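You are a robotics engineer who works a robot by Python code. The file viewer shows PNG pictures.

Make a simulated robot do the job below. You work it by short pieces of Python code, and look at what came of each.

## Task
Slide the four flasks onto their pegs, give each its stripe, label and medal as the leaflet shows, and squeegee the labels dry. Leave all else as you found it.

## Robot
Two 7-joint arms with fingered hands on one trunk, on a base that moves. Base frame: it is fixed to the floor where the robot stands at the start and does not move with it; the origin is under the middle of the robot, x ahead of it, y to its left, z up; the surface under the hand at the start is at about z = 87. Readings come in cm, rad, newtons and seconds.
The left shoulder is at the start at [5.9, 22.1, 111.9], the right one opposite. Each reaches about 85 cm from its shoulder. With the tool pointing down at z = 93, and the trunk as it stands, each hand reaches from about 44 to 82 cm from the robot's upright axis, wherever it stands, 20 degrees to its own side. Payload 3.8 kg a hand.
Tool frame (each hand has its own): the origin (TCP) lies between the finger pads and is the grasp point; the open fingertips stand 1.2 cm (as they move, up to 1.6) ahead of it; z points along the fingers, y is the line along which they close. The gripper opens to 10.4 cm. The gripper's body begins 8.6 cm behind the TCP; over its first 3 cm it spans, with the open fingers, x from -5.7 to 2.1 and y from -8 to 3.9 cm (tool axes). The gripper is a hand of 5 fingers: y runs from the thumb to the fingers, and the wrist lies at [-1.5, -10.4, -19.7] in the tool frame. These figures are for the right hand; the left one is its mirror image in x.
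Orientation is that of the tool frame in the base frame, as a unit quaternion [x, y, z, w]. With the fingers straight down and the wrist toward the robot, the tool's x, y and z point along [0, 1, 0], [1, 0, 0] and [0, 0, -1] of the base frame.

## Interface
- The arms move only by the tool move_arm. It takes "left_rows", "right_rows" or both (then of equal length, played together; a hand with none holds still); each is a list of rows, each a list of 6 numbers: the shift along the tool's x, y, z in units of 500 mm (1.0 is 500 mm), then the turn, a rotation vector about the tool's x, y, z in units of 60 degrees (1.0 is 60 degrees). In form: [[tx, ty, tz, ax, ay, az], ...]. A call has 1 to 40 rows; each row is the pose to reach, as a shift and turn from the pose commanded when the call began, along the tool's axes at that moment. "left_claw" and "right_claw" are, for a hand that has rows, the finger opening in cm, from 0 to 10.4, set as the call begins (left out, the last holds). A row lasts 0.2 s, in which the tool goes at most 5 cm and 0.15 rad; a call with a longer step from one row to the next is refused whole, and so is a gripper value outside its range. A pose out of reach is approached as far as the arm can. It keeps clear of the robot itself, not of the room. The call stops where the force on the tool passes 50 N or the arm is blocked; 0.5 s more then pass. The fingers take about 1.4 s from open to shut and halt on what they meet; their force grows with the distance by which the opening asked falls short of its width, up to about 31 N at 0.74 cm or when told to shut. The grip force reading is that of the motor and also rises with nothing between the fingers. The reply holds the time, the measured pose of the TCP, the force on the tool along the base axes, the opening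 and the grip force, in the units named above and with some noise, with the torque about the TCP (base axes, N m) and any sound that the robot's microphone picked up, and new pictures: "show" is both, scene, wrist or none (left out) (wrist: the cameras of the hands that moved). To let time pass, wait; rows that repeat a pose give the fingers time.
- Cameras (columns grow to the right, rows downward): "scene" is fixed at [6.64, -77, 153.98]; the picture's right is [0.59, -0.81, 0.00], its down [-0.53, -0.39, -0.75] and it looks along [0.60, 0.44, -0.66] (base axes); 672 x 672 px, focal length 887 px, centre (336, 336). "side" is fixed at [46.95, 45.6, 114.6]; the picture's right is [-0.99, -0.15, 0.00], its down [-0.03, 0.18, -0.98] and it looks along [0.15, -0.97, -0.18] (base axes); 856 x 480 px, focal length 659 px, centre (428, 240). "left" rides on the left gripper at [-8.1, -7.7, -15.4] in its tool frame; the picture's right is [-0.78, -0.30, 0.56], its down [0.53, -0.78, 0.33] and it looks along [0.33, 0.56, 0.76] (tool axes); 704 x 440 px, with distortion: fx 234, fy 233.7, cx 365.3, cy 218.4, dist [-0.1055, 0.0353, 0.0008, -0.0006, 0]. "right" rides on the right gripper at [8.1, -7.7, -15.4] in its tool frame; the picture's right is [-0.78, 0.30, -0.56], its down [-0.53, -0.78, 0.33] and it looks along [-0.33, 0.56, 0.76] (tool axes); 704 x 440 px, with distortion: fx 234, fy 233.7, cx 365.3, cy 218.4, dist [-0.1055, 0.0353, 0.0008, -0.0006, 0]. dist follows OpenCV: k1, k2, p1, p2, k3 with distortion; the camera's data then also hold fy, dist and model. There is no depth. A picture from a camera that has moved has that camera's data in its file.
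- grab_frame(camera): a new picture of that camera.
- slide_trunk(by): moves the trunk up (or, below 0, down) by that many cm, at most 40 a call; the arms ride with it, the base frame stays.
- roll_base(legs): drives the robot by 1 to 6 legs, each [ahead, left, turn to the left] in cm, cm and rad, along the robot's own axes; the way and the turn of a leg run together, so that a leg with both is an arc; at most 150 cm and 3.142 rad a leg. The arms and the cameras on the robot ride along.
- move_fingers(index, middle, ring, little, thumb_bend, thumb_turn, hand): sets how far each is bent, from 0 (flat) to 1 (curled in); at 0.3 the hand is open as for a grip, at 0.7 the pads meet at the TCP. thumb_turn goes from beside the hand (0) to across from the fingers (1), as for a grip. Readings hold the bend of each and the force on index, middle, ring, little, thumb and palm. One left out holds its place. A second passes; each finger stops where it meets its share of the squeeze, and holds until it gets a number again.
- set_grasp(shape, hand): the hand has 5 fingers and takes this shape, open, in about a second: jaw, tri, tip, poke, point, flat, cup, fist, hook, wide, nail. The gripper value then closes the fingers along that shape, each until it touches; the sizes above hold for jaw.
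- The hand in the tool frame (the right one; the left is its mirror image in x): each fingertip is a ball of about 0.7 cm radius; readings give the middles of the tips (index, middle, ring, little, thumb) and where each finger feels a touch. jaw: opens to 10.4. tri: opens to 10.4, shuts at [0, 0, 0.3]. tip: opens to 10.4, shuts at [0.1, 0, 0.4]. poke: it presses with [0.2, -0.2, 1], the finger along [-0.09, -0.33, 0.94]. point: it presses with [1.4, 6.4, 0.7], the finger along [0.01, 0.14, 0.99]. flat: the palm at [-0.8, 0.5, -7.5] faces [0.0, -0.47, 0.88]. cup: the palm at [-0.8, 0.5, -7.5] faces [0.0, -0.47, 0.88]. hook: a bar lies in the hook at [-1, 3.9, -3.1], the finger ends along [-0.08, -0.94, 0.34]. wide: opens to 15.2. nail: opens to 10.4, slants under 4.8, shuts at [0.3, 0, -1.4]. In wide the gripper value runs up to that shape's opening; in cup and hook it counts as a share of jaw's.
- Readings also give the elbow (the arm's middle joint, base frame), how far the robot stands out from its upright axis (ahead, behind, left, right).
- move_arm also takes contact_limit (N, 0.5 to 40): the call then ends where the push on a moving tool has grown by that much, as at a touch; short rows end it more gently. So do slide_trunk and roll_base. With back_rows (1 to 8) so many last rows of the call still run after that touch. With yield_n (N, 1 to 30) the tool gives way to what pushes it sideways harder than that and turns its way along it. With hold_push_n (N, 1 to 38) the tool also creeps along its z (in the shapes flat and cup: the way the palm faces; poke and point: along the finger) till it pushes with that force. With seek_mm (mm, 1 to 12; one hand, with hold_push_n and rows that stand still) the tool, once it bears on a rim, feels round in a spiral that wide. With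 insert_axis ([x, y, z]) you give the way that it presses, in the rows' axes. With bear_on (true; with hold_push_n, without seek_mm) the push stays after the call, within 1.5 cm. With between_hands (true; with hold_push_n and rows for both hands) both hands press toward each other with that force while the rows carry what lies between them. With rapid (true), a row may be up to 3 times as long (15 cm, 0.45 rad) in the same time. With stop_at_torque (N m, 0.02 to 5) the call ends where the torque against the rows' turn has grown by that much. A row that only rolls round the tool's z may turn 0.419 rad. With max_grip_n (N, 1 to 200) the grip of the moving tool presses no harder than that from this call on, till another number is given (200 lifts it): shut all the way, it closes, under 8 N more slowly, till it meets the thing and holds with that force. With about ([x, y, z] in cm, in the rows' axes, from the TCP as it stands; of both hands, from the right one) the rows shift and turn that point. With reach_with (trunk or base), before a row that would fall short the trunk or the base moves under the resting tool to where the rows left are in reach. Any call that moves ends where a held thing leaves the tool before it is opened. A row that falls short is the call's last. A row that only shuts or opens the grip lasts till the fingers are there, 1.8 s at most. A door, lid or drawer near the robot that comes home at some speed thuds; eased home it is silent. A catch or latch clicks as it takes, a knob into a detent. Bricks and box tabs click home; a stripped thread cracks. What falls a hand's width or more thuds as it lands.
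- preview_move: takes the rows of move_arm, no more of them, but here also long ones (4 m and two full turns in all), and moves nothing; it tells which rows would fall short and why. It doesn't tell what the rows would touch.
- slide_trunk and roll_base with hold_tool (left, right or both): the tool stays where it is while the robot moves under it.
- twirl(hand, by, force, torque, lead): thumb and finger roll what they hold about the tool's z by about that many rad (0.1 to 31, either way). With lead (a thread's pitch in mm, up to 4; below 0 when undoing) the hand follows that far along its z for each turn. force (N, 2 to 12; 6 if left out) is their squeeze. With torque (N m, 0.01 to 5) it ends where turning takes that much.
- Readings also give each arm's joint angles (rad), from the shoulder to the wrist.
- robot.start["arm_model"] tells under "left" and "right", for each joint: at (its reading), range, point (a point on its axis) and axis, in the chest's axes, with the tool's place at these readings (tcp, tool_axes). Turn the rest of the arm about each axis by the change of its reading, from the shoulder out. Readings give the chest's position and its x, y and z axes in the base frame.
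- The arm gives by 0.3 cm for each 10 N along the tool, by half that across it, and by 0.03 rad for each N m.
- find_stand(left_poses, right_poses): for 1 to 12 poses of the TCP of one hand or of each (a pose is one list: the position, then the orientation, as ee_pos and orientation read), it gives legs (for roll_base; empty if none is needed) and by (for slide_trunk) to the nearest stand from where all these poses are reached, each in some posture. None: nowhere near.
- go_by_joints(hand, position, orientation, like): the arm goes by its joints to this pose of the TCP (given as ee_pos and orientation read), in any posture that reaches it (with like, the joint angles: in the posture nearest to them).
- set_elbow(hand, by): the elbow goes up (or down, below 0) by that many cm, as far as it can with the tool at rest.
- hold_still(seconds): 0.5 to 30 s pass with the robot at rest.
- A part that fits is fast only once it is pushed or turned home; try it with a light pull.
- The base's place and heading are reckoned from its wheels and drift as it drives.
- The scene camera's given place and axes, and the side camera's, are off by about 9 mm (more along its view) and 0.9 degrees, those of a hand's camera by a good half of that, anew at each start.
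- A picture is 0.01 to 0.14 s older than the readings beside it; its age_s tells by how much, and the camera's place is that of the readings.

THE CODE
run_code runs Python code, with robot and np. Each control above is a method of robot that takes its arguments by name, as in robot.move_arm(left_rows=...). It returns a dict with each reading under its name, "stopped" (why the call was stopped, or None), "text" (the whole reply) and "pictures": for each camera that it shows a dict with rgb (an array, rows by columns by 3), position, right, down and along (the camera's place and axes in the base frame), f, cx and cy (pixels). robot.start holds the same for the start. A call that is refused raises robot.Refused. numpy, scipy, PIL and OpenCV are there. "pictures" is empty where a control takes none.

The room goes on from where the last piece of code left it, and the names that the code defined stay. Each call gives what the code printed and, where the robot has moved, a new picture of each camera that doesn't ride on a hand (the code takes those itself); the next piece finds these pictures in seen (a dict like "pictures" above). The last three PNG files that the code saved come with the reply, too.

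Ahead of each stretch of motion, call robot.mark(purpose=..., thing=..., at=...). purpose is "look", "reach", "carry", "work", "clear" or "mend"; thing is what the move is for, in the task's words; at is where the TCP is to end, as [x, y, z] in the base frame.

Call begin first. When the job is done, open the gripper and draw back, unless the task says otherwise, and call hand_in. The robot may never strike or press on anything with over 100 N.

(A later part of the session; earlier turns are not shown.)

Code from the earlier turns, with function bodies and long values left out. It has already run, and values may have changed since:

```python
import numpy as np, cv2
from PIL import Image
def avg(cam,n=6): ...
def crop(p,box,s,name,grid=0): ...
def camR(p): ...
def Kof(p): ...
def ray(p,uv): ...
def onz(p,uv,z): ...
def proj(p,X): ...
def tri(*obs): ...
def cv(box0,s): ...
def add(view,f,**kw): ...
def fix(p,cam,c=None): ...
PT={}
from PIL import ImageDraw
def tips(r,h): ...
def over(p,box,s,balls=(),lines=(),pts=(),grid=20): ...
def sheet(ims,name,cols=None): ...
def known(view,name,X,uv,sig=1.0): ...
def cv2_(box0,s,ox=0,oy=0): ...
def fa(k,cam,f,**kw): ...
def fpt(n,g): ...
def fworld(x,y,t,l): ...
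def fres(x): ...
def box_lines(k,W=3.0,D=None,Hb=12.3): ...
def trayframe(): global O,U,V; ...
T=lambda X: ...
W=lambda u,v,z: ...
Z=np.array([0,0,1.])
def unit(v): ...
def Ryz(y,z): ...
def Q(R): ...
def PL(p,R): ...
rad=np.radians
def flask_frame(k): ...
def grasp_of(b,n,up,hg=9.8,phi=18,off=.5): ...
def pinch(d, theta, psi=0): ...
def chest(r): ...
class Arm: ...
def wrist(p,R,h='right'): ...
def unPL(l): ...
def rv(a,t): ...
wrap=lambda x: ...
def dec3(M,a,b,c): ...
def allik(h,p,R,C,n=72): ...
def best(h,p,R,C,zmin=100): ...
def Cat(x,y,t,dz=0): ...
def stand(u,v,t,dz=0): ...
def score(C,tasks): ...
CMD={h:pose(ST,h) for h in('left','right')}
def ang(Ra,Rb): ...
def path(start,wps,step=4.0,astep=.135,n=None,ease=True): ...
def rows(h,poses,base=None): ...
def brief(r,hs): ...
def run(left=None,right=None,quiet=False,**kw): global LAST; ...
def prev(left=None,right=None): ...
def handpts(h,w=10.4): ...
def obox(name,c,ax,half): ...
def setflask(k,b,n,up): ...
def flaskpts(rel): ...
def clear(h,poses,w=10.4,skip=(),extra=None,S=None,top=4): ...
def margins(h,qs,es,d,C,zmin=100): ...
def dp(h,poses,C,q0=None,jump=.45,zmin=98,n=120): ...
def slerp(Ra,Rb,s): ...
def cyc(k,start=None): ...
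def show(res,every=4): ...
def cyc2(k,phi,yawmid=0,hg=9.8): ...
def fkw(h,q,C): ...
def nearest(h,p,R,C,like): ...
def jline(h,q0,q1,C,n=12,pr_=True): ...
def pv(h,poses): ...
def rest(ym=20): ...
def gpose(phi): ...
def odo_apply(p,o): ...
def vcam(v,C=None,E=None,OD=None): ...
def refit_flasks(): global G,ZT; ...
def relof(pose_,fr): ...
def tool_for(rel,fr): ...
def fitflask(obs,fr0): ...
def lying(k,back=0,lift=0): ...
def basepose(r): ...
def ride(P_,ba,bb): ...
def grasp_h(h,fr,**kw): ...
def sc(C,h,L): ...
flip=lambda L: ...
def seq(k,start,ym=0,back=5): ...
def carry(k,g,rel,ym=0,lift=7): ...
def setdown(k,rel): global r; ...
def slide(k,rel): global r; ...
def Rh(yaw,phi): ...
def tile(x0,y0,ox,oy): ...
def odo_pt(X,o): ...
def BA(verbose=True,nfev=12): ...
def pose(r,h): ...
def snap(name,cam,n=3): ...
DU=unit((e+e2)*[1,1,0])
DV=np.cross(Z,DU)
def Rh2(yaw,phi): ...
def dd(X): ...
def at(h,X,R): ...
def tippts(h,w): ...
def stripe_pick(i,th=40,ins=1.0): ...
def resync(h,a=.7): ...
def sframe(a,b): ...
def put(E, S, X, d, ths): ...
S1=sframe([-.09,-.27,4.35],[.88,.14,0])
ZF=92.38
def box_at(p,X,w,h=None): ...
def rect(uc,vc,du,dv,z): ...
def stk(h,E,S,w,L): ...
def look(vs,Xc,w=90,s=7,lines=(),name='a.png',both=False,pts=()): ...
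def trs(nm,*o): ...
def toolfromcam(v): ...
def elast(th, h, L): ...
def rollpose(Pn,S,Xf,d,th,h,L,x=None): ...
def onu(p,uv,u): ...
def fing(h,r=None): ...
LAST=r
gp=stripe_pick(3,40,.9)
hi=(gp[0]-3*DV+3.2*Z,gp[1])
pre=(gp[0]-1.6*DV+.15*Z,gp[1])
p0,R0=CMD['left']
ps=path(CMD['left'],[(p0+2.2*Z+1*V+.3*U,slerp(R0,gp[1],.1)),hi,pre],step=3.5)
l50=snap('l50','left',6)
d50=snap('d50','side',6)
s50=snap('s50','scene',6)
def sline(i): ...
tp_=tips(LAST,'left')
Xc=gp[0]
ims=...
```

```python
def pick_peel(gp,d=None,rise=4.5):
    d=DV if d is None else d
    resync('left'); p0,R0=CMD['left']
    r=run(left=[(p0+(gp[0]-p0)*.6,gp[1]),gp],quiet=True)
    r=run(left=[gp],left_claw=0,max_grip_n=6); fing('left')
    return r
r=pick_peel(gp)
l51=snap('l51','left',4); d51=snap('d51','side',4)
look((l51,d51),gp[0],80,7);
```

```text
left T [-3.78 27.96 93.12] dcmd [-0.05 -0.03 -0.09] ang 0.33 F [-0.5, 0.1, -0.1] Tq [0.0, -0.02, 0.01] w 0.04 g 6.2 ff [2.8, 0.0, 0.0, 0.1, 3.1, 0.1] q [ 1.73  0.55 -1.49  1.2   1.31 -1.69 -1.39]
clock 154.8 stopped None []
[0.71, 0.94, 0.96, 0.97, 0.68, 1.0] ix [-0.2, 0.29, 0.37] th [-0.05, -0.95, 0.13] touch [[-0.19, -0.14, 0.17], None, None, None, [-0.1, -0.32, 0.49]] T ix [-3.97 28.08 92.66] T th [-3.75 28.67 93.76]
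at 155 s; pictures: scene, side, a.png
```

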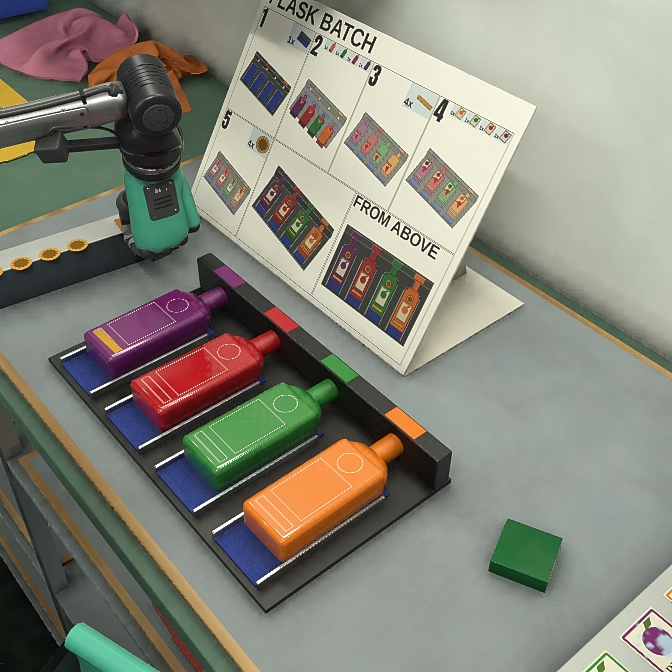

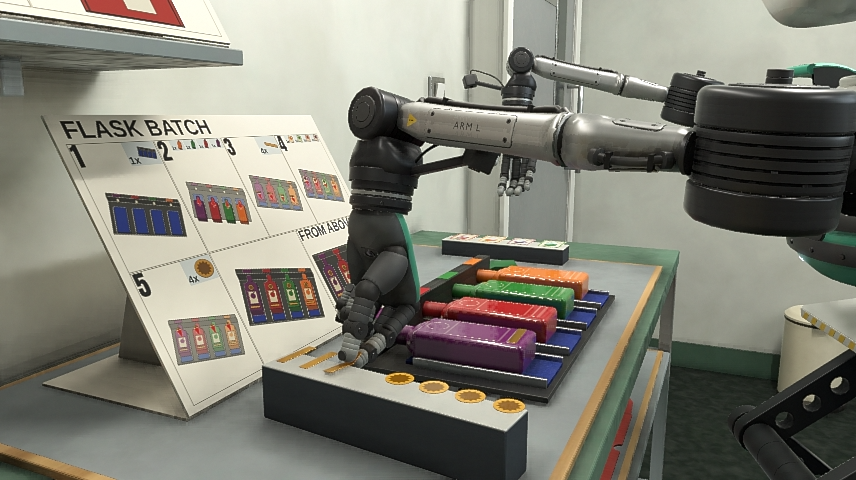

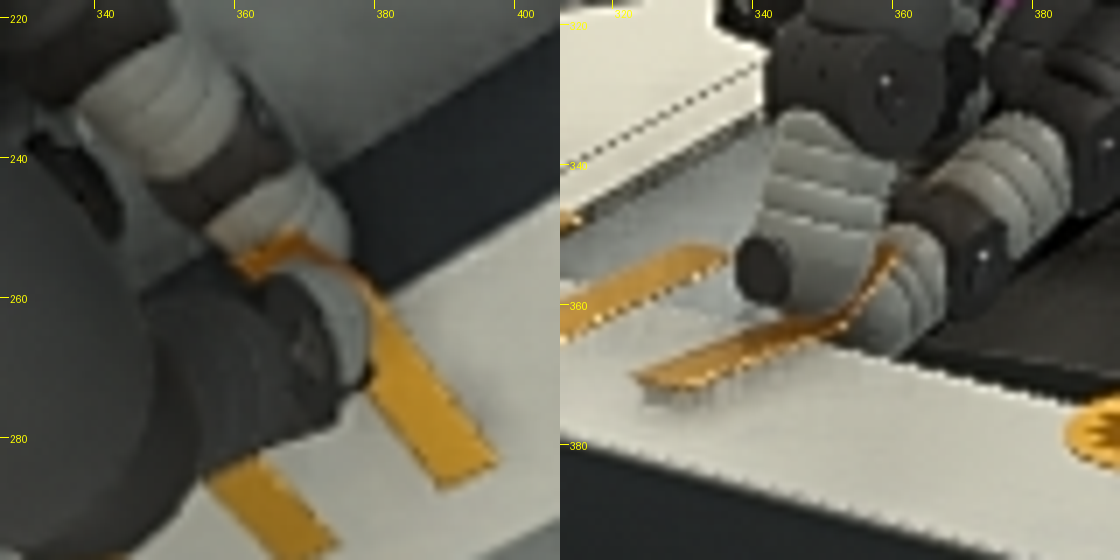

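```python
VC={'p':14.26,'r':4.70,'g':-4.72,'o':-14.33}
def carry_stripe(k,E=np.array([-.2,-.45,3.7]),S=S1,ths=44,hv=.8):
    p0,R0=CMD['left']; tp=put(E,S,W(-14.51,VC[k]+2.2,ZF+.03),V,ths); hov=(tp[0]+hv*Z,tp[1])
    a=(p0+.9*DV+2.6*Z,R0); b=(p0+.2*DV+4.6*Z-1.0*U,R0); t0=T(b[0]); t1=T(hov[0])
    c=(W(t1[0]+(t0[0]-t1[0])*.15,t1[1]+(t0[1]-t1[1])*.2,98.0),slerp(R0,tp[1],.8))
    ps=path(CMD['left'],[a,b,c,hov],step=4.2)
    clear('left',ps[3:],S=np.vstack([tippts('left',0),[*E,.05]])); print(len(ps),pv('left',ps))
    return ps,tp
ps,tp=carry_stripe('r')
print([T(p).round(1).tolist() for p,R in ps])
```

```text
clear left 7 rows [(0.81, 'fr', 6, (-0.2, -0.4, 3.7)), (3.09, 'fp', 4, (-0.2, -0.4, 3.7)), (3.49, 'fg', 6, (-0.5, 3.3, -4.6)), (3.49, 'tray', 6, (-0.2, -0.4, 3.7))]
10 every row is in reach
[[-3.6, 28.8, 95.1], [-5.1, 27.9, 97.8], [-7.2, 24.9, 97.9], [-8.7, 21.5, 98.0], [-9.9, 18.0, 98.0], [-11.1, 14.5, 98.0], [-12.2, 11.0, 98.0], [-13.4, 7.5, 97.7], [-14.1, 5.1, 96.3], [-14.4, 4.1, 95.7]]
at 155 s; pictures: scene, side
```

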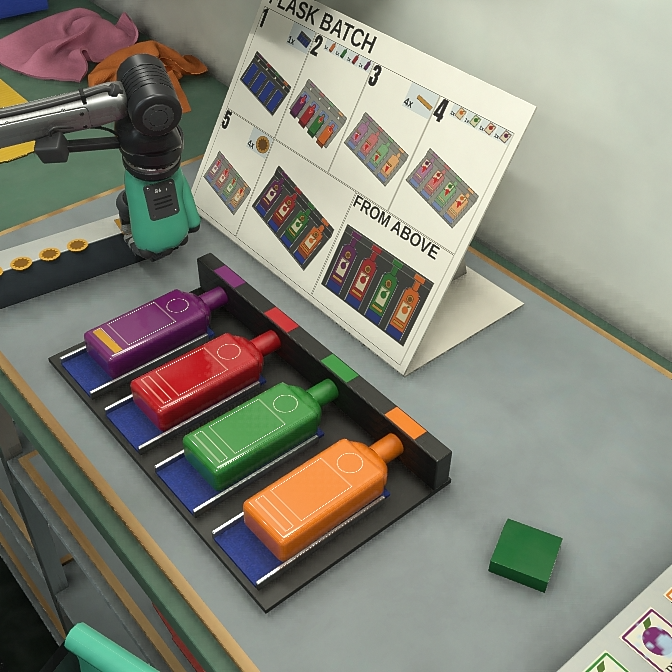

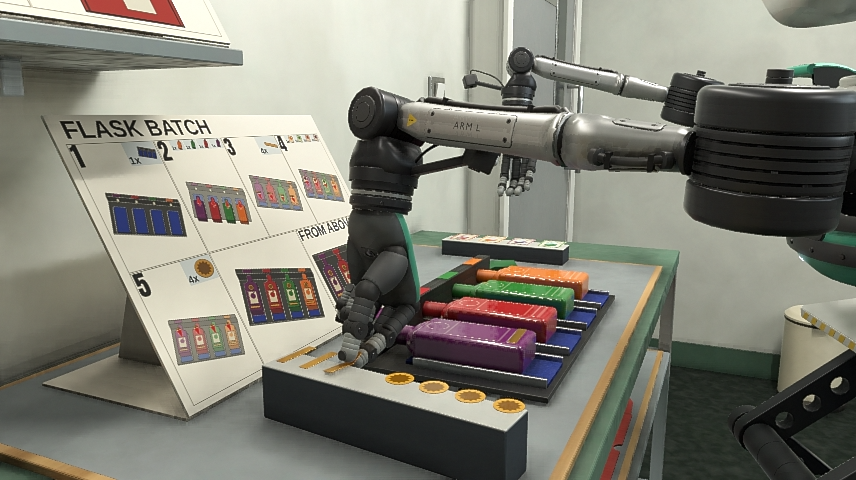

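```python
def slowstart(ps,h='left'):
    p0,R0=CMD[h]; return [(p0+(ps[0][0]-p0)*.4,R0),ps[0],((ps[0][0]+ps[1][0])/2+.2*DV+.2*Z,slerp(ps[0][1],ps[1][1],.5))]+ps[1:]
robot.mark(purpose='carry',thing='stripe for the red flask',at=list(map(float,tp[0])))
r=run(left=slowstart(ps)); fing('left')
def three(n,h='left',m=6):
    return snap(h[0]+str(n),h,m),snap('d'+str(n),'side',m),snap('s'+str(n),'scene',m)
l52,d52,s52=three(52)
fl,fd,fs_=look((l52,d52,s52),W(-14.51,VC['r']+.7,93.2),70,9,lines=[rect(-14.51,VC['r'],.82,4.25,ZF),stk('left',np.array([-.2,-.45,3.7]),S1,.9,4.4)],both=True)
```

```text
left T [-14.48   4.13  95.62] dcmd [-0.11  0.07 -0.03] ang 0.12 F [-0.4, -0.6, -0.3] Tq [-0.01, -0.01, -0.01] w 0.03 g 6.1 ff [3.9, 0.0, 0.0, 0.0, 4.5, 0.0] q [ 1.72  0.45 -1.4   1.84  1.44 -1.76 -0.44]
clock 157.7 stopped None []
[0.71, 1.0, 1.0, 1.0, 0.68, 1.0] ix [-0.16, 0.26, 0.35] th [-0.05, -0.95, 0.13] touch [[-0.09, -0.33, 0.34], None, None, None, [-0.12, -0.32, 0.33]] T ix [-14.58   4.16  95.17] T th [-14.67   4.9   96.15]
at 158 s; pictures: scene, side, a.png
```

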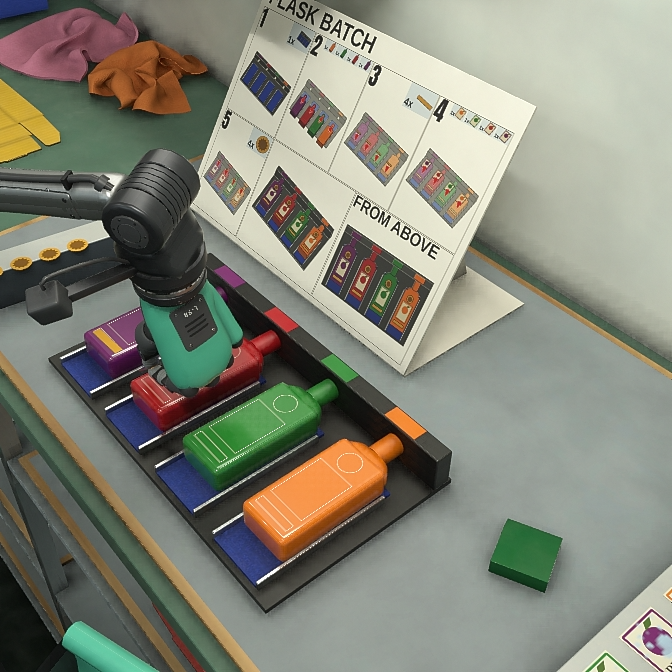

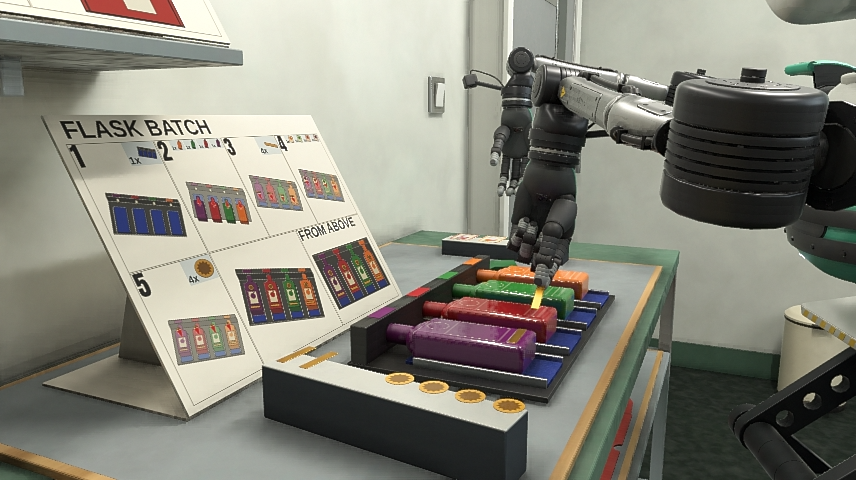

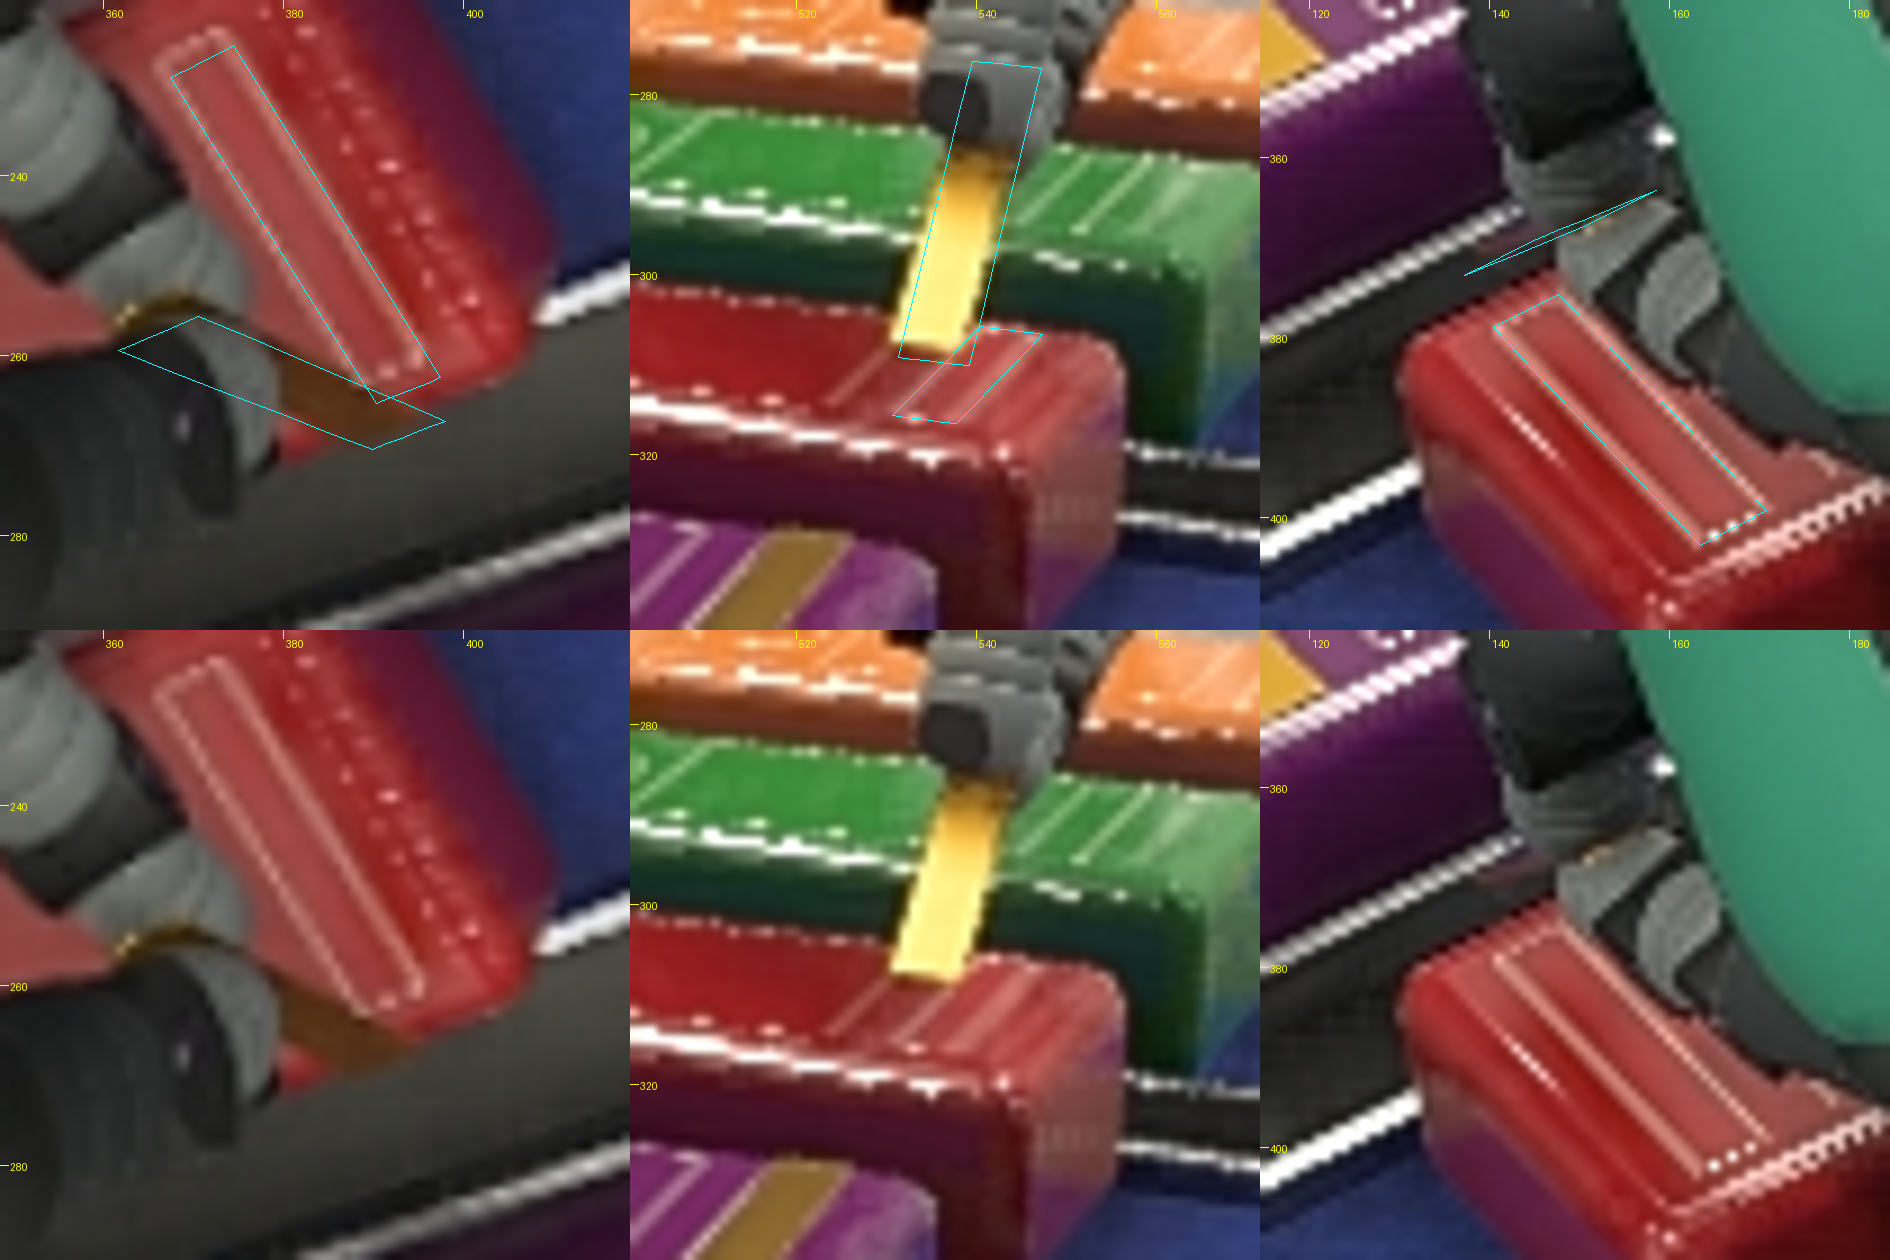

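```python
def lay(Pn,E,S,Xf,d,h='left',hend=1.12,thend=70):
    L=np.linalg.norm(E-Pn); R0=CMD[h][1]; t0=np.degrees(np.arcsin(-(R0@S[:,2])[2]))
    h0=L*np.sin(rad(t0)); ps=[]
    for k,m in ((0,0),(.12,.3),(.35,.58),(.62,.8),(.87,.94),(1,1)):
        ps.append(rollpose(Pn,S,Xf,d,t0+(thend-t0)*k,h0+.1+(hend-h0-.1)*m,L))
    return ps
P3=np.array([-.1,-.33,.33]); E3=np.array([-.1,-.5,3.65]); S3=sframe(E3-P3,[1,.08,0])
ps=lay(P3,E3,S3,W(-14.52,VC['r']+2.2,ZF),V)
print([T(p).round(2).tolist() for p,R in [CMD['left']]+ps],[round(ang(a[1],b[1]),3) for a,b in zip([CMD['left']]+ps,ps)])
r=run(left=ps); fing('left')
l53,d53,s53=three(53)
fl,fd,fs_=look((l53,d53,s53),W(-14.51,VC['r']+.3,92.6),62,10)
```

```text
[[-14.35, 4.08, 95.65], [-14.4, 4.07, 94.83], [-14.4, 3.83, 94.46], [-14.4, 3.64, 94.15], [-14.4, 3.58, 93.91], [-14.4, 3.6, 93.78], [-14.4, 3.61, 93.72]] [0.081, 0.054, 0.103, 0.121, 0.112, 0.058]
left T [-14.5    3.74  93.83] dcmd [-0.07  0.15  0.11] ang 0.44 F [-0.5, -0.2, -0.3] Tq [-0.03, -0.02, 0.0] w 0.03 g 6.0 ff [3.8, 0.0, 0.0, 0.1, 4.4, 0.0] q [ 1.55  0.65 -1.24  1.83  1.67 -1.52 -0.67]
clock 159.4 stopped None []
[0.71, 1.0, 1.0, 1.0, 0.68, 1.0] ix [-0.16, 0.26, 0.35] th [-0.05, -0.95, 0.13] touch [[-0.13, -0.29, 0.34], None, None, None, [-0.04, -0.27, 0.27]] T ix [-14.64   3.58  93.42] T th [-14.63   4.68  93.98]
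at 159 s; pictures: scene, side, a.png
```

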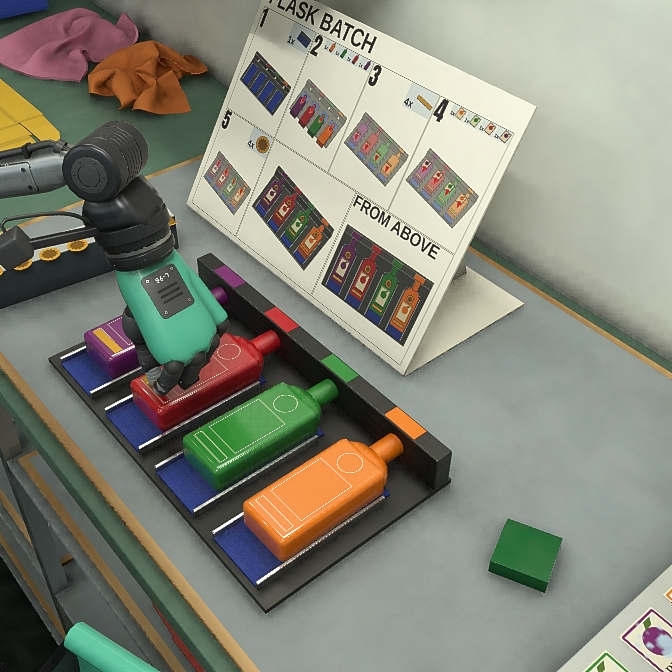

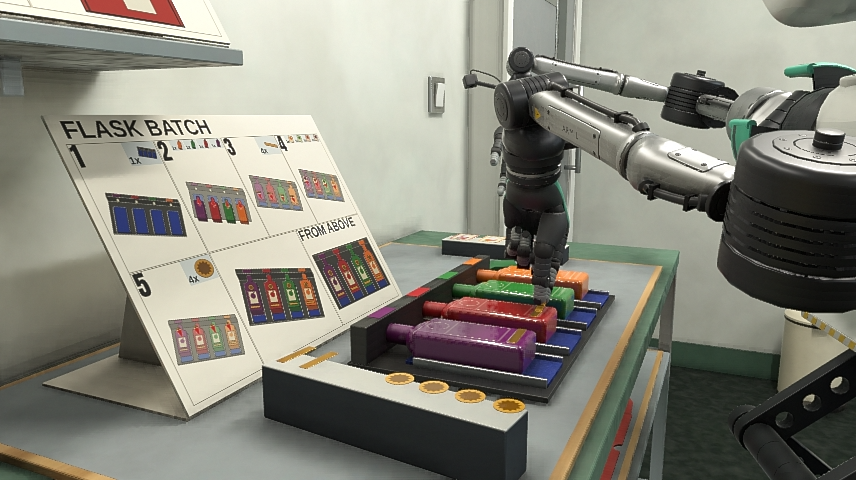

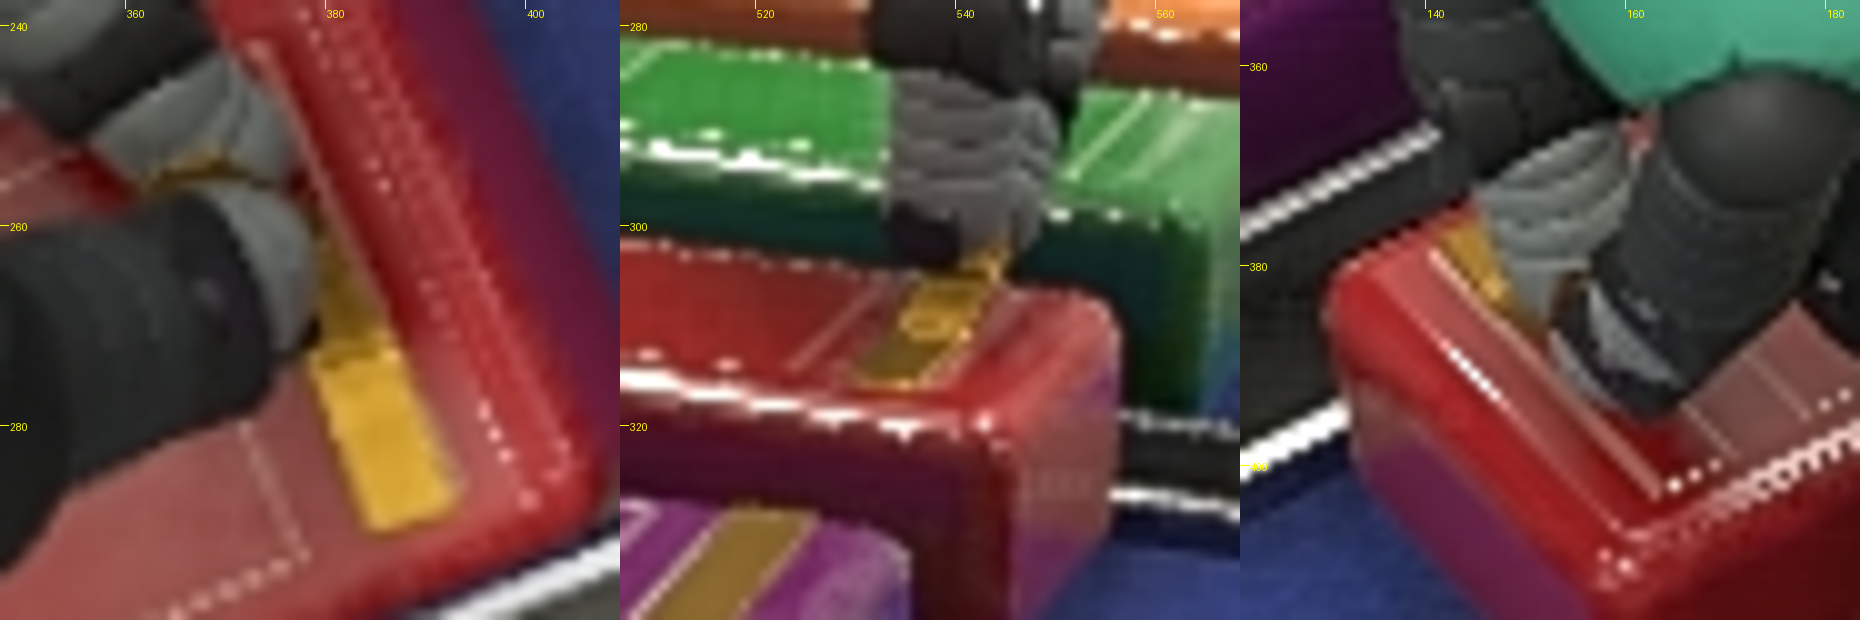

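```python
def thumb_out(h='left',b=.6):
    global LAST
    r=robot.move_fingers(thumb_bend=b,hand=h); LAST=r; fing(h); return r
def pin_rows(d,h='left',shift=np.zeros(3),tilt=100.5,zt=ZF+.85,fw=.1):
    IX=np.array(LAST[h+'_fingertips'][0]); TH=np.array(LAST[h+'_fingertips'][4]); p0,R0=CMD[h]; I0=p0+R0@IX
    ax=np.cross(Z,d); t0=np.degrees(np.arctan2(-R0[2,2],R0[:,2]@d)); R1=rv(ax,rad(tilt-t0))[0]@R0
    dz=zt-(I0+R1@(TH-IX))[2]; ps=[]
    for k,m in ((.22,.3),(.48,.6),(.74,.95),(.92,1.1),(1,1)):
        R=rv(ax,rad(tilt-t0)*k)[0]@R0; I=I0+Z*dz*m+d*fw*k+shift*min(1,2*k); ps.append((I-R@IX,R))
    print('dz',round(dz,2),'index',T(ps[-1][0]+R1@IX).round(2),'thumb',T(ps[-1][0]+R1@TH).round(2))
    return ps
robot.mark(purpose='work',thing='press the stripe onto the red flask',at=list(map(float,CMD['left'][0])))
thumb_out()
l54=snap('l54','left',4)
ps=pin_rows(V,shift=-.06*U,zt=ZF+.95); r=run(left=ps); fing('left')
l55,d55,s55=three(55)
fl0,fl,fd,fs_=look((l54,l55,d55,s55),W(-14.51,VC['r']+.3,92.6),58,8)
```

```text
[0.71, 1.0, 1.0, 1.0, 0.62, 1.0] ix [-0.17, 0.16, 0.36] th [0.05, -1.81, 0.31] touch [[-0.1, -0.33, 0.22], None, None, None, None] T ix [-14.67   3.68  93.41] T th [-14.61   5.56  94.04]
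dz 0.32 index [-14.61   3.65  93.64] thumb [-14.55   5.6   93.33]
left T [-14.56   3.91  93.98] dcmd [-0.1   0.05  0.02] ang 0.29 F [0.2, -0.5, -0.5] Tq [0.01, -0.03, -0.01] w 0.69 g 0.4 ff [0.8, 0.0, 0.1, 0.0, 0.0, 0.1] q [ 1.31  0.81 -1.03  1.78  1.99 -1.33 -0.94]
clock 161.8 stopped None []
[0.71, 1.0, 1.0, 1.0, 0.62, 1.0] ix [-0.22, 0.25, 0.39] th [0.15, -1.82, 0.33] touch [[-0.01, -0.21, -0.21], None, None, None, None] T ix [-14.76   3.57  93.65] T th [-14.56   5.64  93.31]
at 162 s; pictures: scene, side, a.png
```

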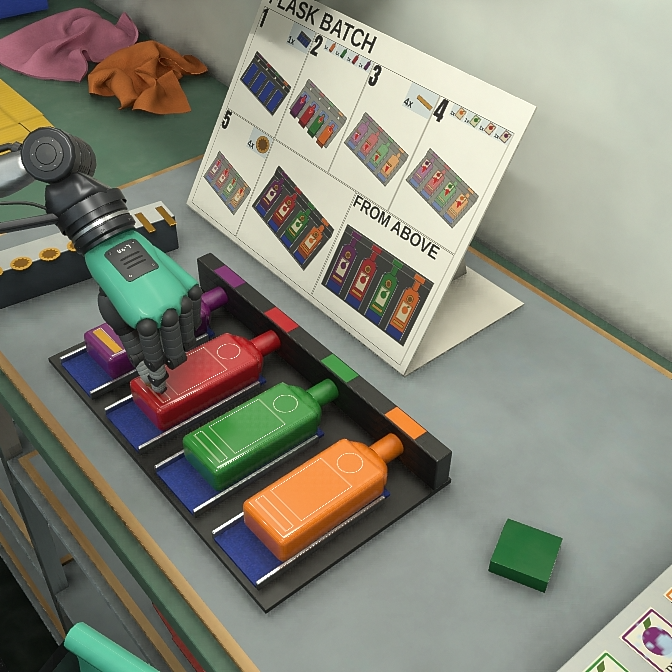

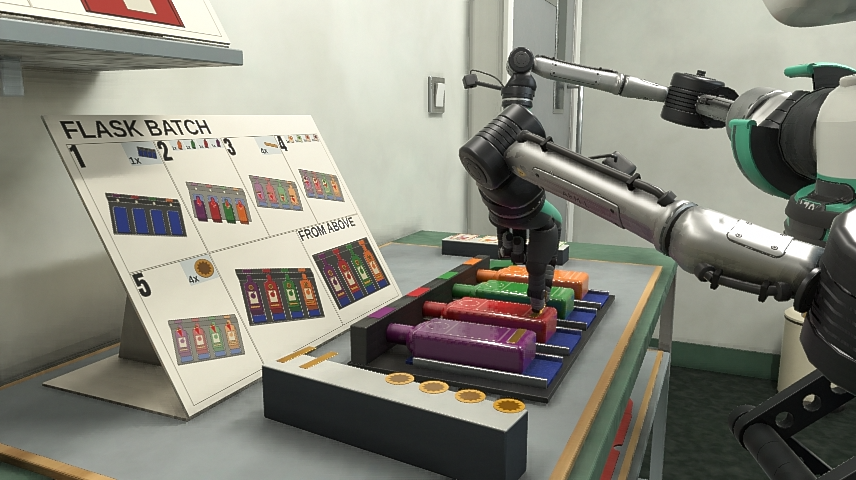

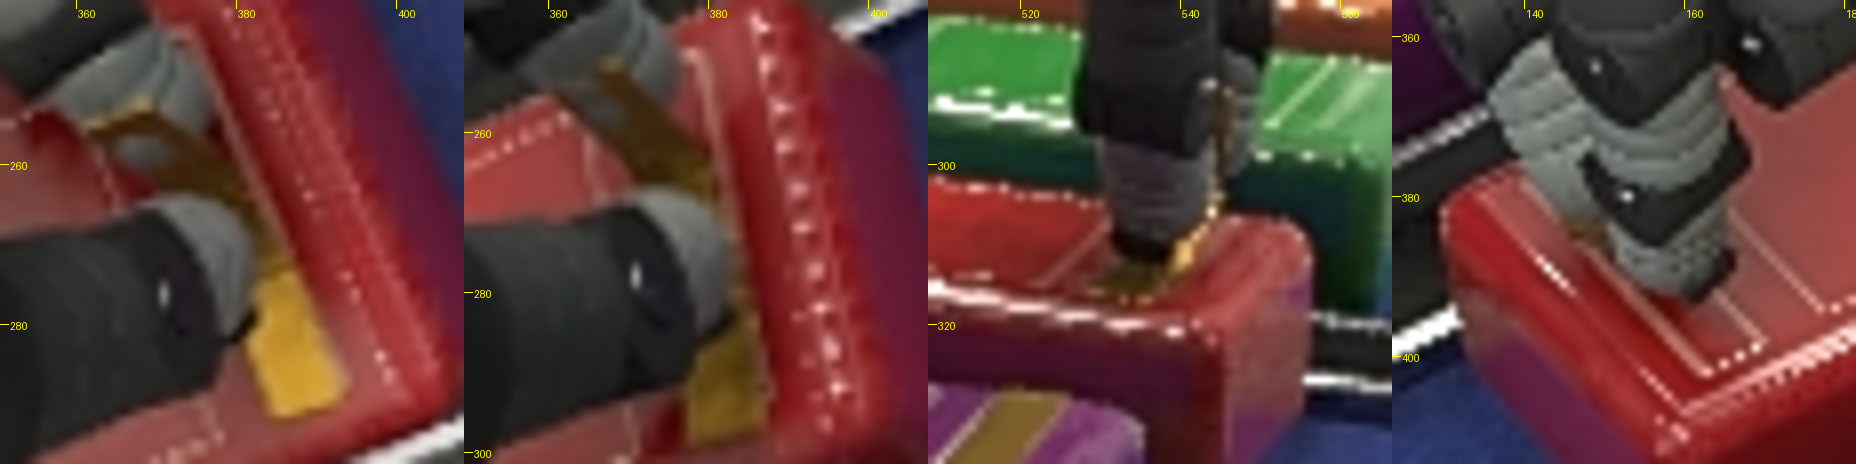

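```python
def rectify(p,uc,vc,du,dv,s=80,z=None,grid=True,lines=()):
    z=ZF if z is None else z
    H_,W_=int(du*s),int(dv*s); uu=uc+du/2-(np.arange(H_)+.5)/s; vv=vc+dv/2-(np.arange(W_)+.5)/s
    X=W(0,0,z)[None,None]+uu[:,None,None]*U+vv[None,:,None]*V
    q=proj(p,X.reshape(-1,3)).reshape(H_,W_,2).astype(np.float32)
    im=Image.fromarray(cv2.remap(p['rgb'],q[...,0],q[...,1],cv2.INTER_CUBIC)); d=ImageDraw.Draw(im)
    px=lambda u,v:((vc+dv/2-v)*s,(uc+du/2-u)*s)
    if grid:
        for u in range(int(np.ceil(uc-du/2)),int(uc+du/2)+1): x,y=px(u,vc+dv/2); d.line([(0,y),(8,y)],fill=(255,255,0)); d.text((10,y-5),str(u),fill=(255,255,0))
        for v in range(int(np.ceil(vc-dv/2)),int(np.floor(vc+dv/2))+1): x,y=px(uc+du/2,v); d.line([(x,0),(x,8)],fill=(255,255,0)); d.text((x-5,10),str(v),fill=(255,255,0))
    for L in lines: d.line([px(*T(x)[:2]) for x in L],fill=(0,255,255))
    return im
sheet([rectify(p,-14.2,VC['r'],4,7,88) for p in (l53,l54,l55,s55,d55,l52)],'a.png',3)
```

```text
at 162 s; pictures: a.png
```

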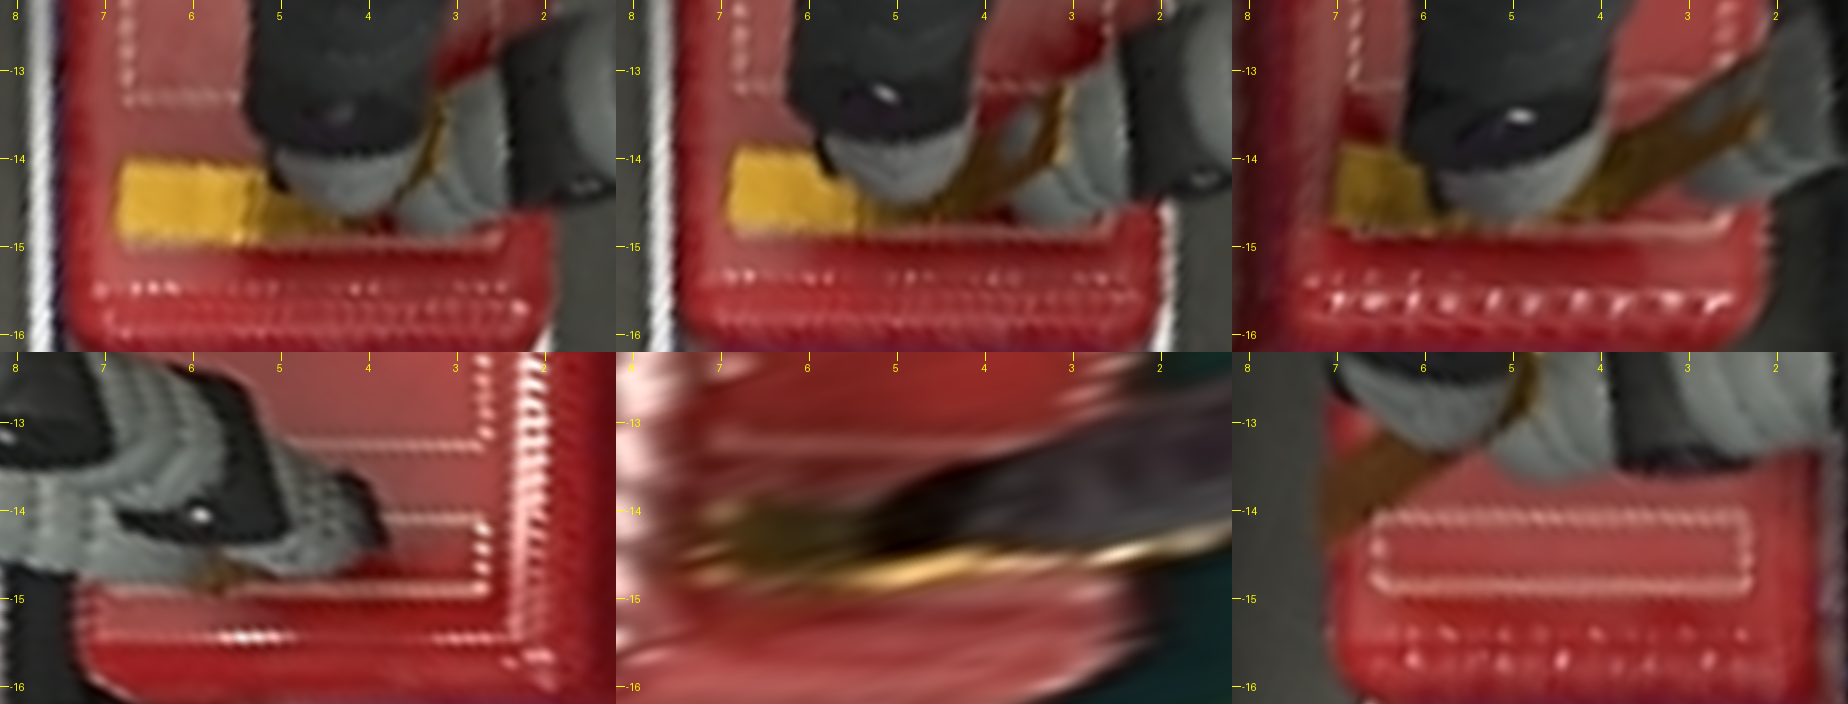

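```python
p0,R0=CMD['left']; p1=p0-.1*U-.05*V
r=run(left=[(p1,R0),(p1-.3*Z,R0)]); fing('left')
r=run(left=[(p1-.4*Z,R0),(p1-.4*Z,R0)],left_claw=2.6,max_grip_n=12); fing('left')
l56,d56,s56=three(56)
Xc=W(-14.51,VC['r'],92.8)
sheet([rectify(l56,-14.2,VC['r'],4,7,88),over(d56,box_at(d56,Xc,60,40),9),over(s56,box_at(s56,Xc,60,40),9)],'a.png',3)
```

```text
left T [-14.66   3.85  93.96] dcmd [-0.1   0.04  0.3 ] ang 0.18 F [0.0, -0.3, 1.8] Tq [0.08, -0.02, -0.01] w 0.71 g 0.9 ff [0.4, 0.0, 0.0, 0.1, 2.3, 0.0] q [ 1.3   0.81 -1.03  1.78  1.98 -1.33 -0.94]
clock 162.7 stopped None []
[0.71, 1.0, 1.0, 1.0, 0.62, 1.0] ix [-0.22, 0.25, 0.39] th [0.01, -1.95, 0.3] touch [[-0.11, 0.02, -0.42], None, None, None, [-0.22, -2.29, 1.3]] T ix [-14.86   3.51  93.63] T th [-14.8   5.7  93.3]
left T [-14.7    3.83  93.91] dcmd [-0.15  0.03  0.35] ang 0.24 F [-0.3, -1.2, 4.9] Tq [0.11, 0.0, 0.03] w 2.17 g 0.0 ff [0.1, 0.0, 0.0, 0.0, 5.2, 0.0] q [ 1.3   0.81 -1.03  1.78  1.98 -1.33 -0.94]
clock 163.7 stopped None []
[0.66, 0.99, 1.0, 1.0, 0.58, 1.0] ix [-0.03, 1.25, 0.29] th [0.06, -2.18, 0.16] touch [None, None, None, None, [-0.27, -2.55, 1.12]] T ix [-14.63   2.55  93.86] T th [-14.82   5.94  93.35]
at 166 s; pictures: scene, side, a.png
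```

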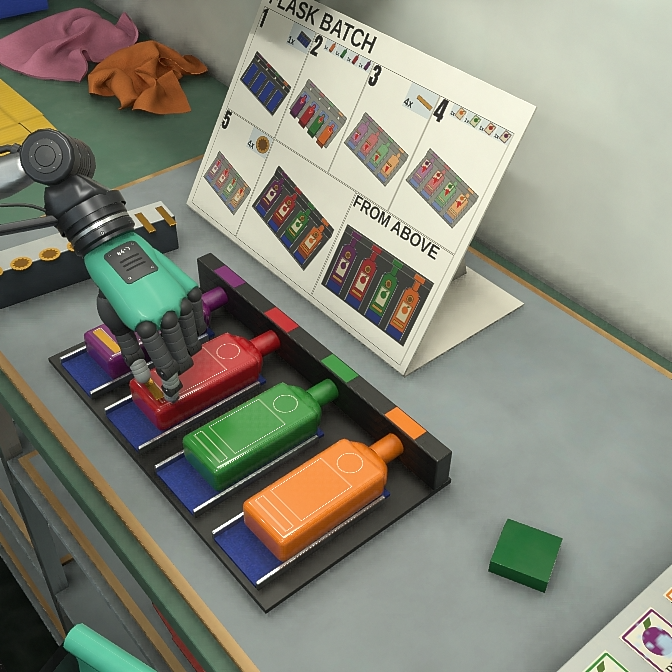

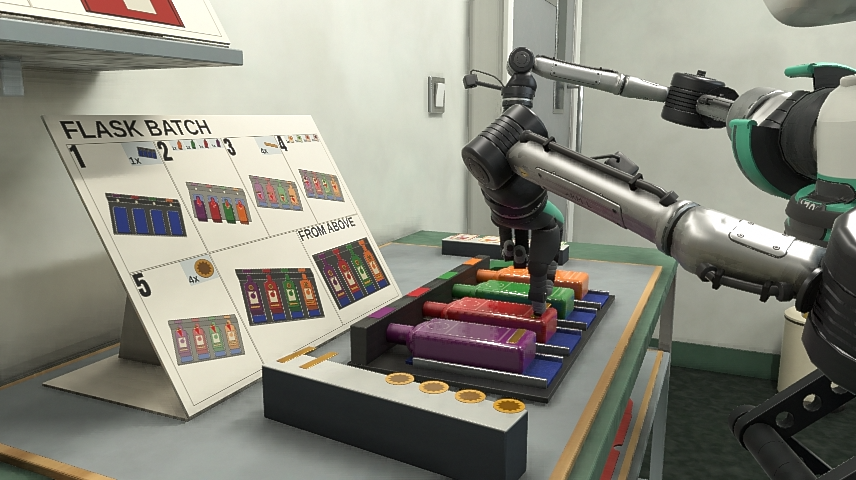

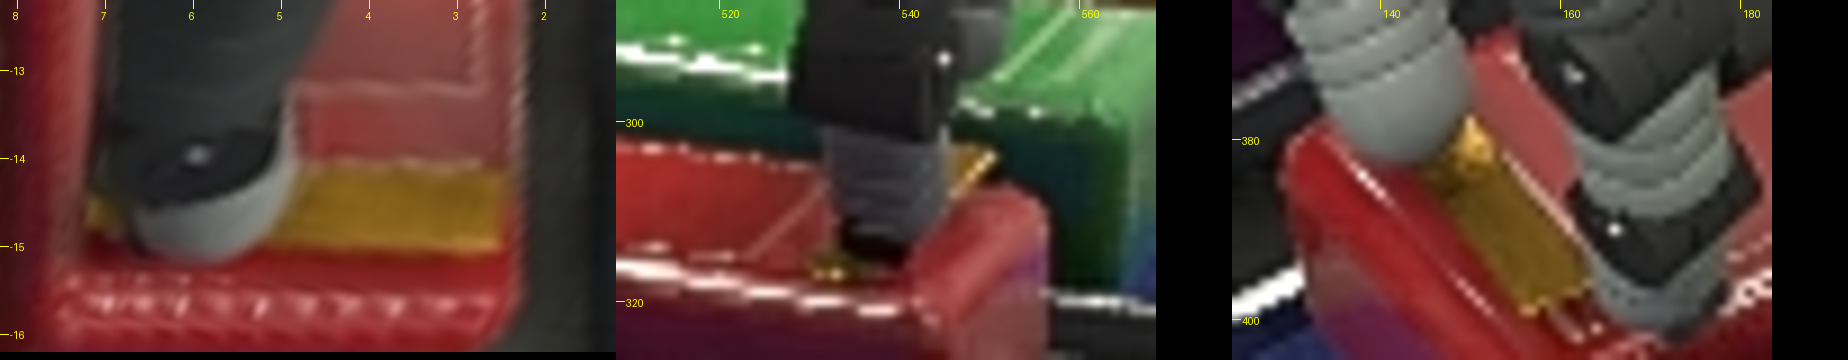

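```python
IXO=np.array([0,1.97,.41])
def rock_rows(Xi,d,h='left',th=72):
    p0,R0=CMD[h]; Rp=pinch(d,th); tgt=(Xi-Rp@IXO,Rp)
    return path(CMD[h],[(p0+.85*Z,slerp(R0,Rp,.12)),((p0+tgt[0])/2+.55*Z,slerp(R0,Rp,.6)),tgt],step=1.5,astep=.135)
ps=rock_rows(W(-14.27,VC['r']-1.7,ZF+1.2),V); print(len(ps))
r=run(left=ps); fing('left')
l57,d57,s57=three(57)
sheet([rectify(l57,-14.2,VC['r'],4,7,88),rectify(s57,-14.2,VC['r'],4,7,88),over(d57,box_at(d57,Xc,60,40),9)],'a.png',3)
```

```text
6
left T [-14.41   4.86  94.67] dcmd [-0.1   0.15  0.09] ang 0.28 F [-0.6, -0.4, 0.2] Tq [-0.01, -0.01, -0.02] w 2.66 g 0.0 ff [0.1, 0.0, 0.1, 0.0, 0.1, 0.0] q [ 1.56  0.63 -1.22  1.78  1.71 -1.59 -0.75]
clock 167.2 stopped None []
[0.59, 0.93, 0.95, 0.96, 0.59, 1.0] ix [0.01, 2.01, 0.35] th [0.04, -2.1, 0.28] touch None T ix [-14.39   3.06  93.72] T th [-14.37   6.95  95.05]
at 167 s; pictures: scene, side, a.png
```

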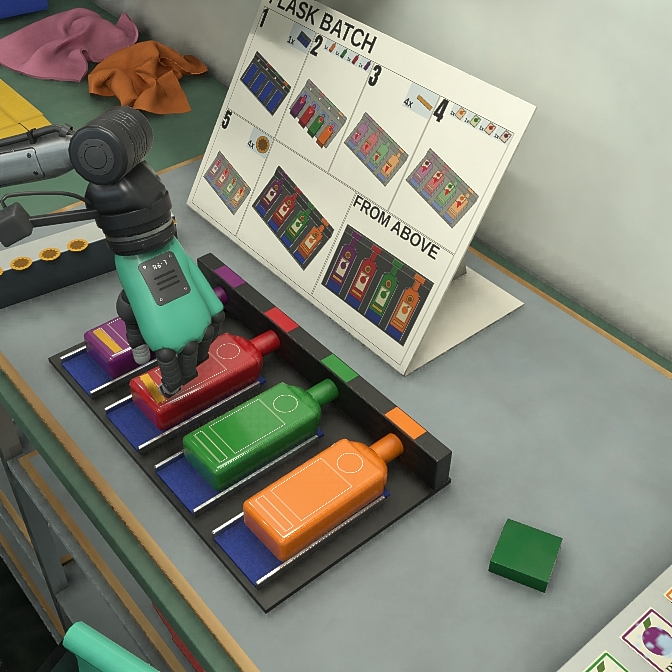

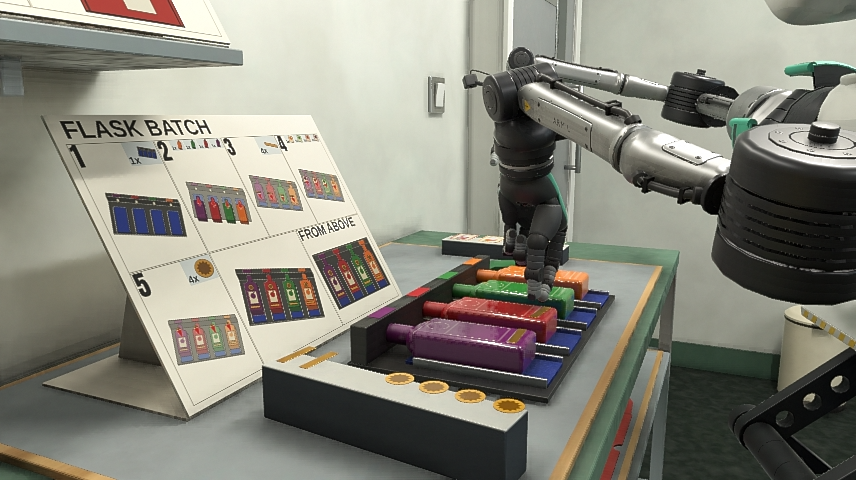

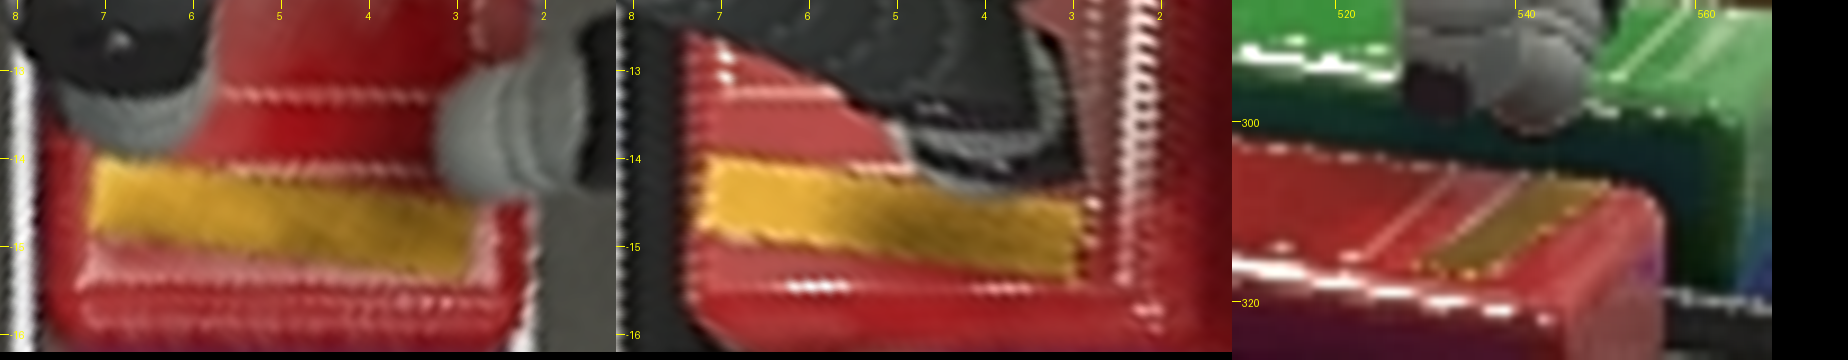

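```python
resync('left',.8)
NC=np.array([.3,2.15,1.15])
Rn=rv(V,rad(18))[0]@pinch(V,72)
t1=(W(-15.62,3.5,ZF+.45)-Rn@NC,Rn); t2=(W(-15.62,3.5,ZF-.02)-Rn@NC,Rn)
ps=path(CMD['left'],[t1],step=1.2,astep=.12)+[t2]
print(len(ps),pv('left',ps))
robot.mark(purpose='mend',thing='straighten the stripe on the red flask',at=list(map(float,t2[0])))
r=run(left=ps); fing('left')
def touchT(h,i):
    t=LAST.get(h+'_touch'); p,R=pose(LAST,h)
    return None if not t or t[i] is None else T(p+R@np.array(t[i])).round(2)
print(touchT('left',0))
l58,d58,s58=three(58)
sheet([rectify(l58,-14.7,VC['r'],4,7,88),rectify(s58,-14.7,VC['r'],4,7,88),over(d58,box_at(d58,Xc,60,40),9)],'a.png',3)
```

```text
6 every row is in reach
left T [-15.17   4.96  94.23] dcmd [ 0.13 -0.27  0.11] ang 0.45 F [-0.3, -0.2, 1.5] Tq [0.01, -0.03, -0.05] w 2.64 g 0.0 ff [0.8, 0.0, 0.0, 0.1, 0.0, 0.0] q [ 1.56  0.49 -1.25  1.5   1.86 -1.8  -0.77]
clock 168.8 stopped None []
[0.59, 0.93, 0.95, 0.96, 0.59, 1.0] ix [0.01, 2.01, 0.35] th [0.04, -2.1, 0.28] touch [[0.54, 2.12, 1.13], None, None, None, None] T ix [-15.46   3.15  93.33] T th [-15.01   7.05  94.57]
[-15.19   3.28  92.43]
at 169 s; pictures: scene, side, a.png
```

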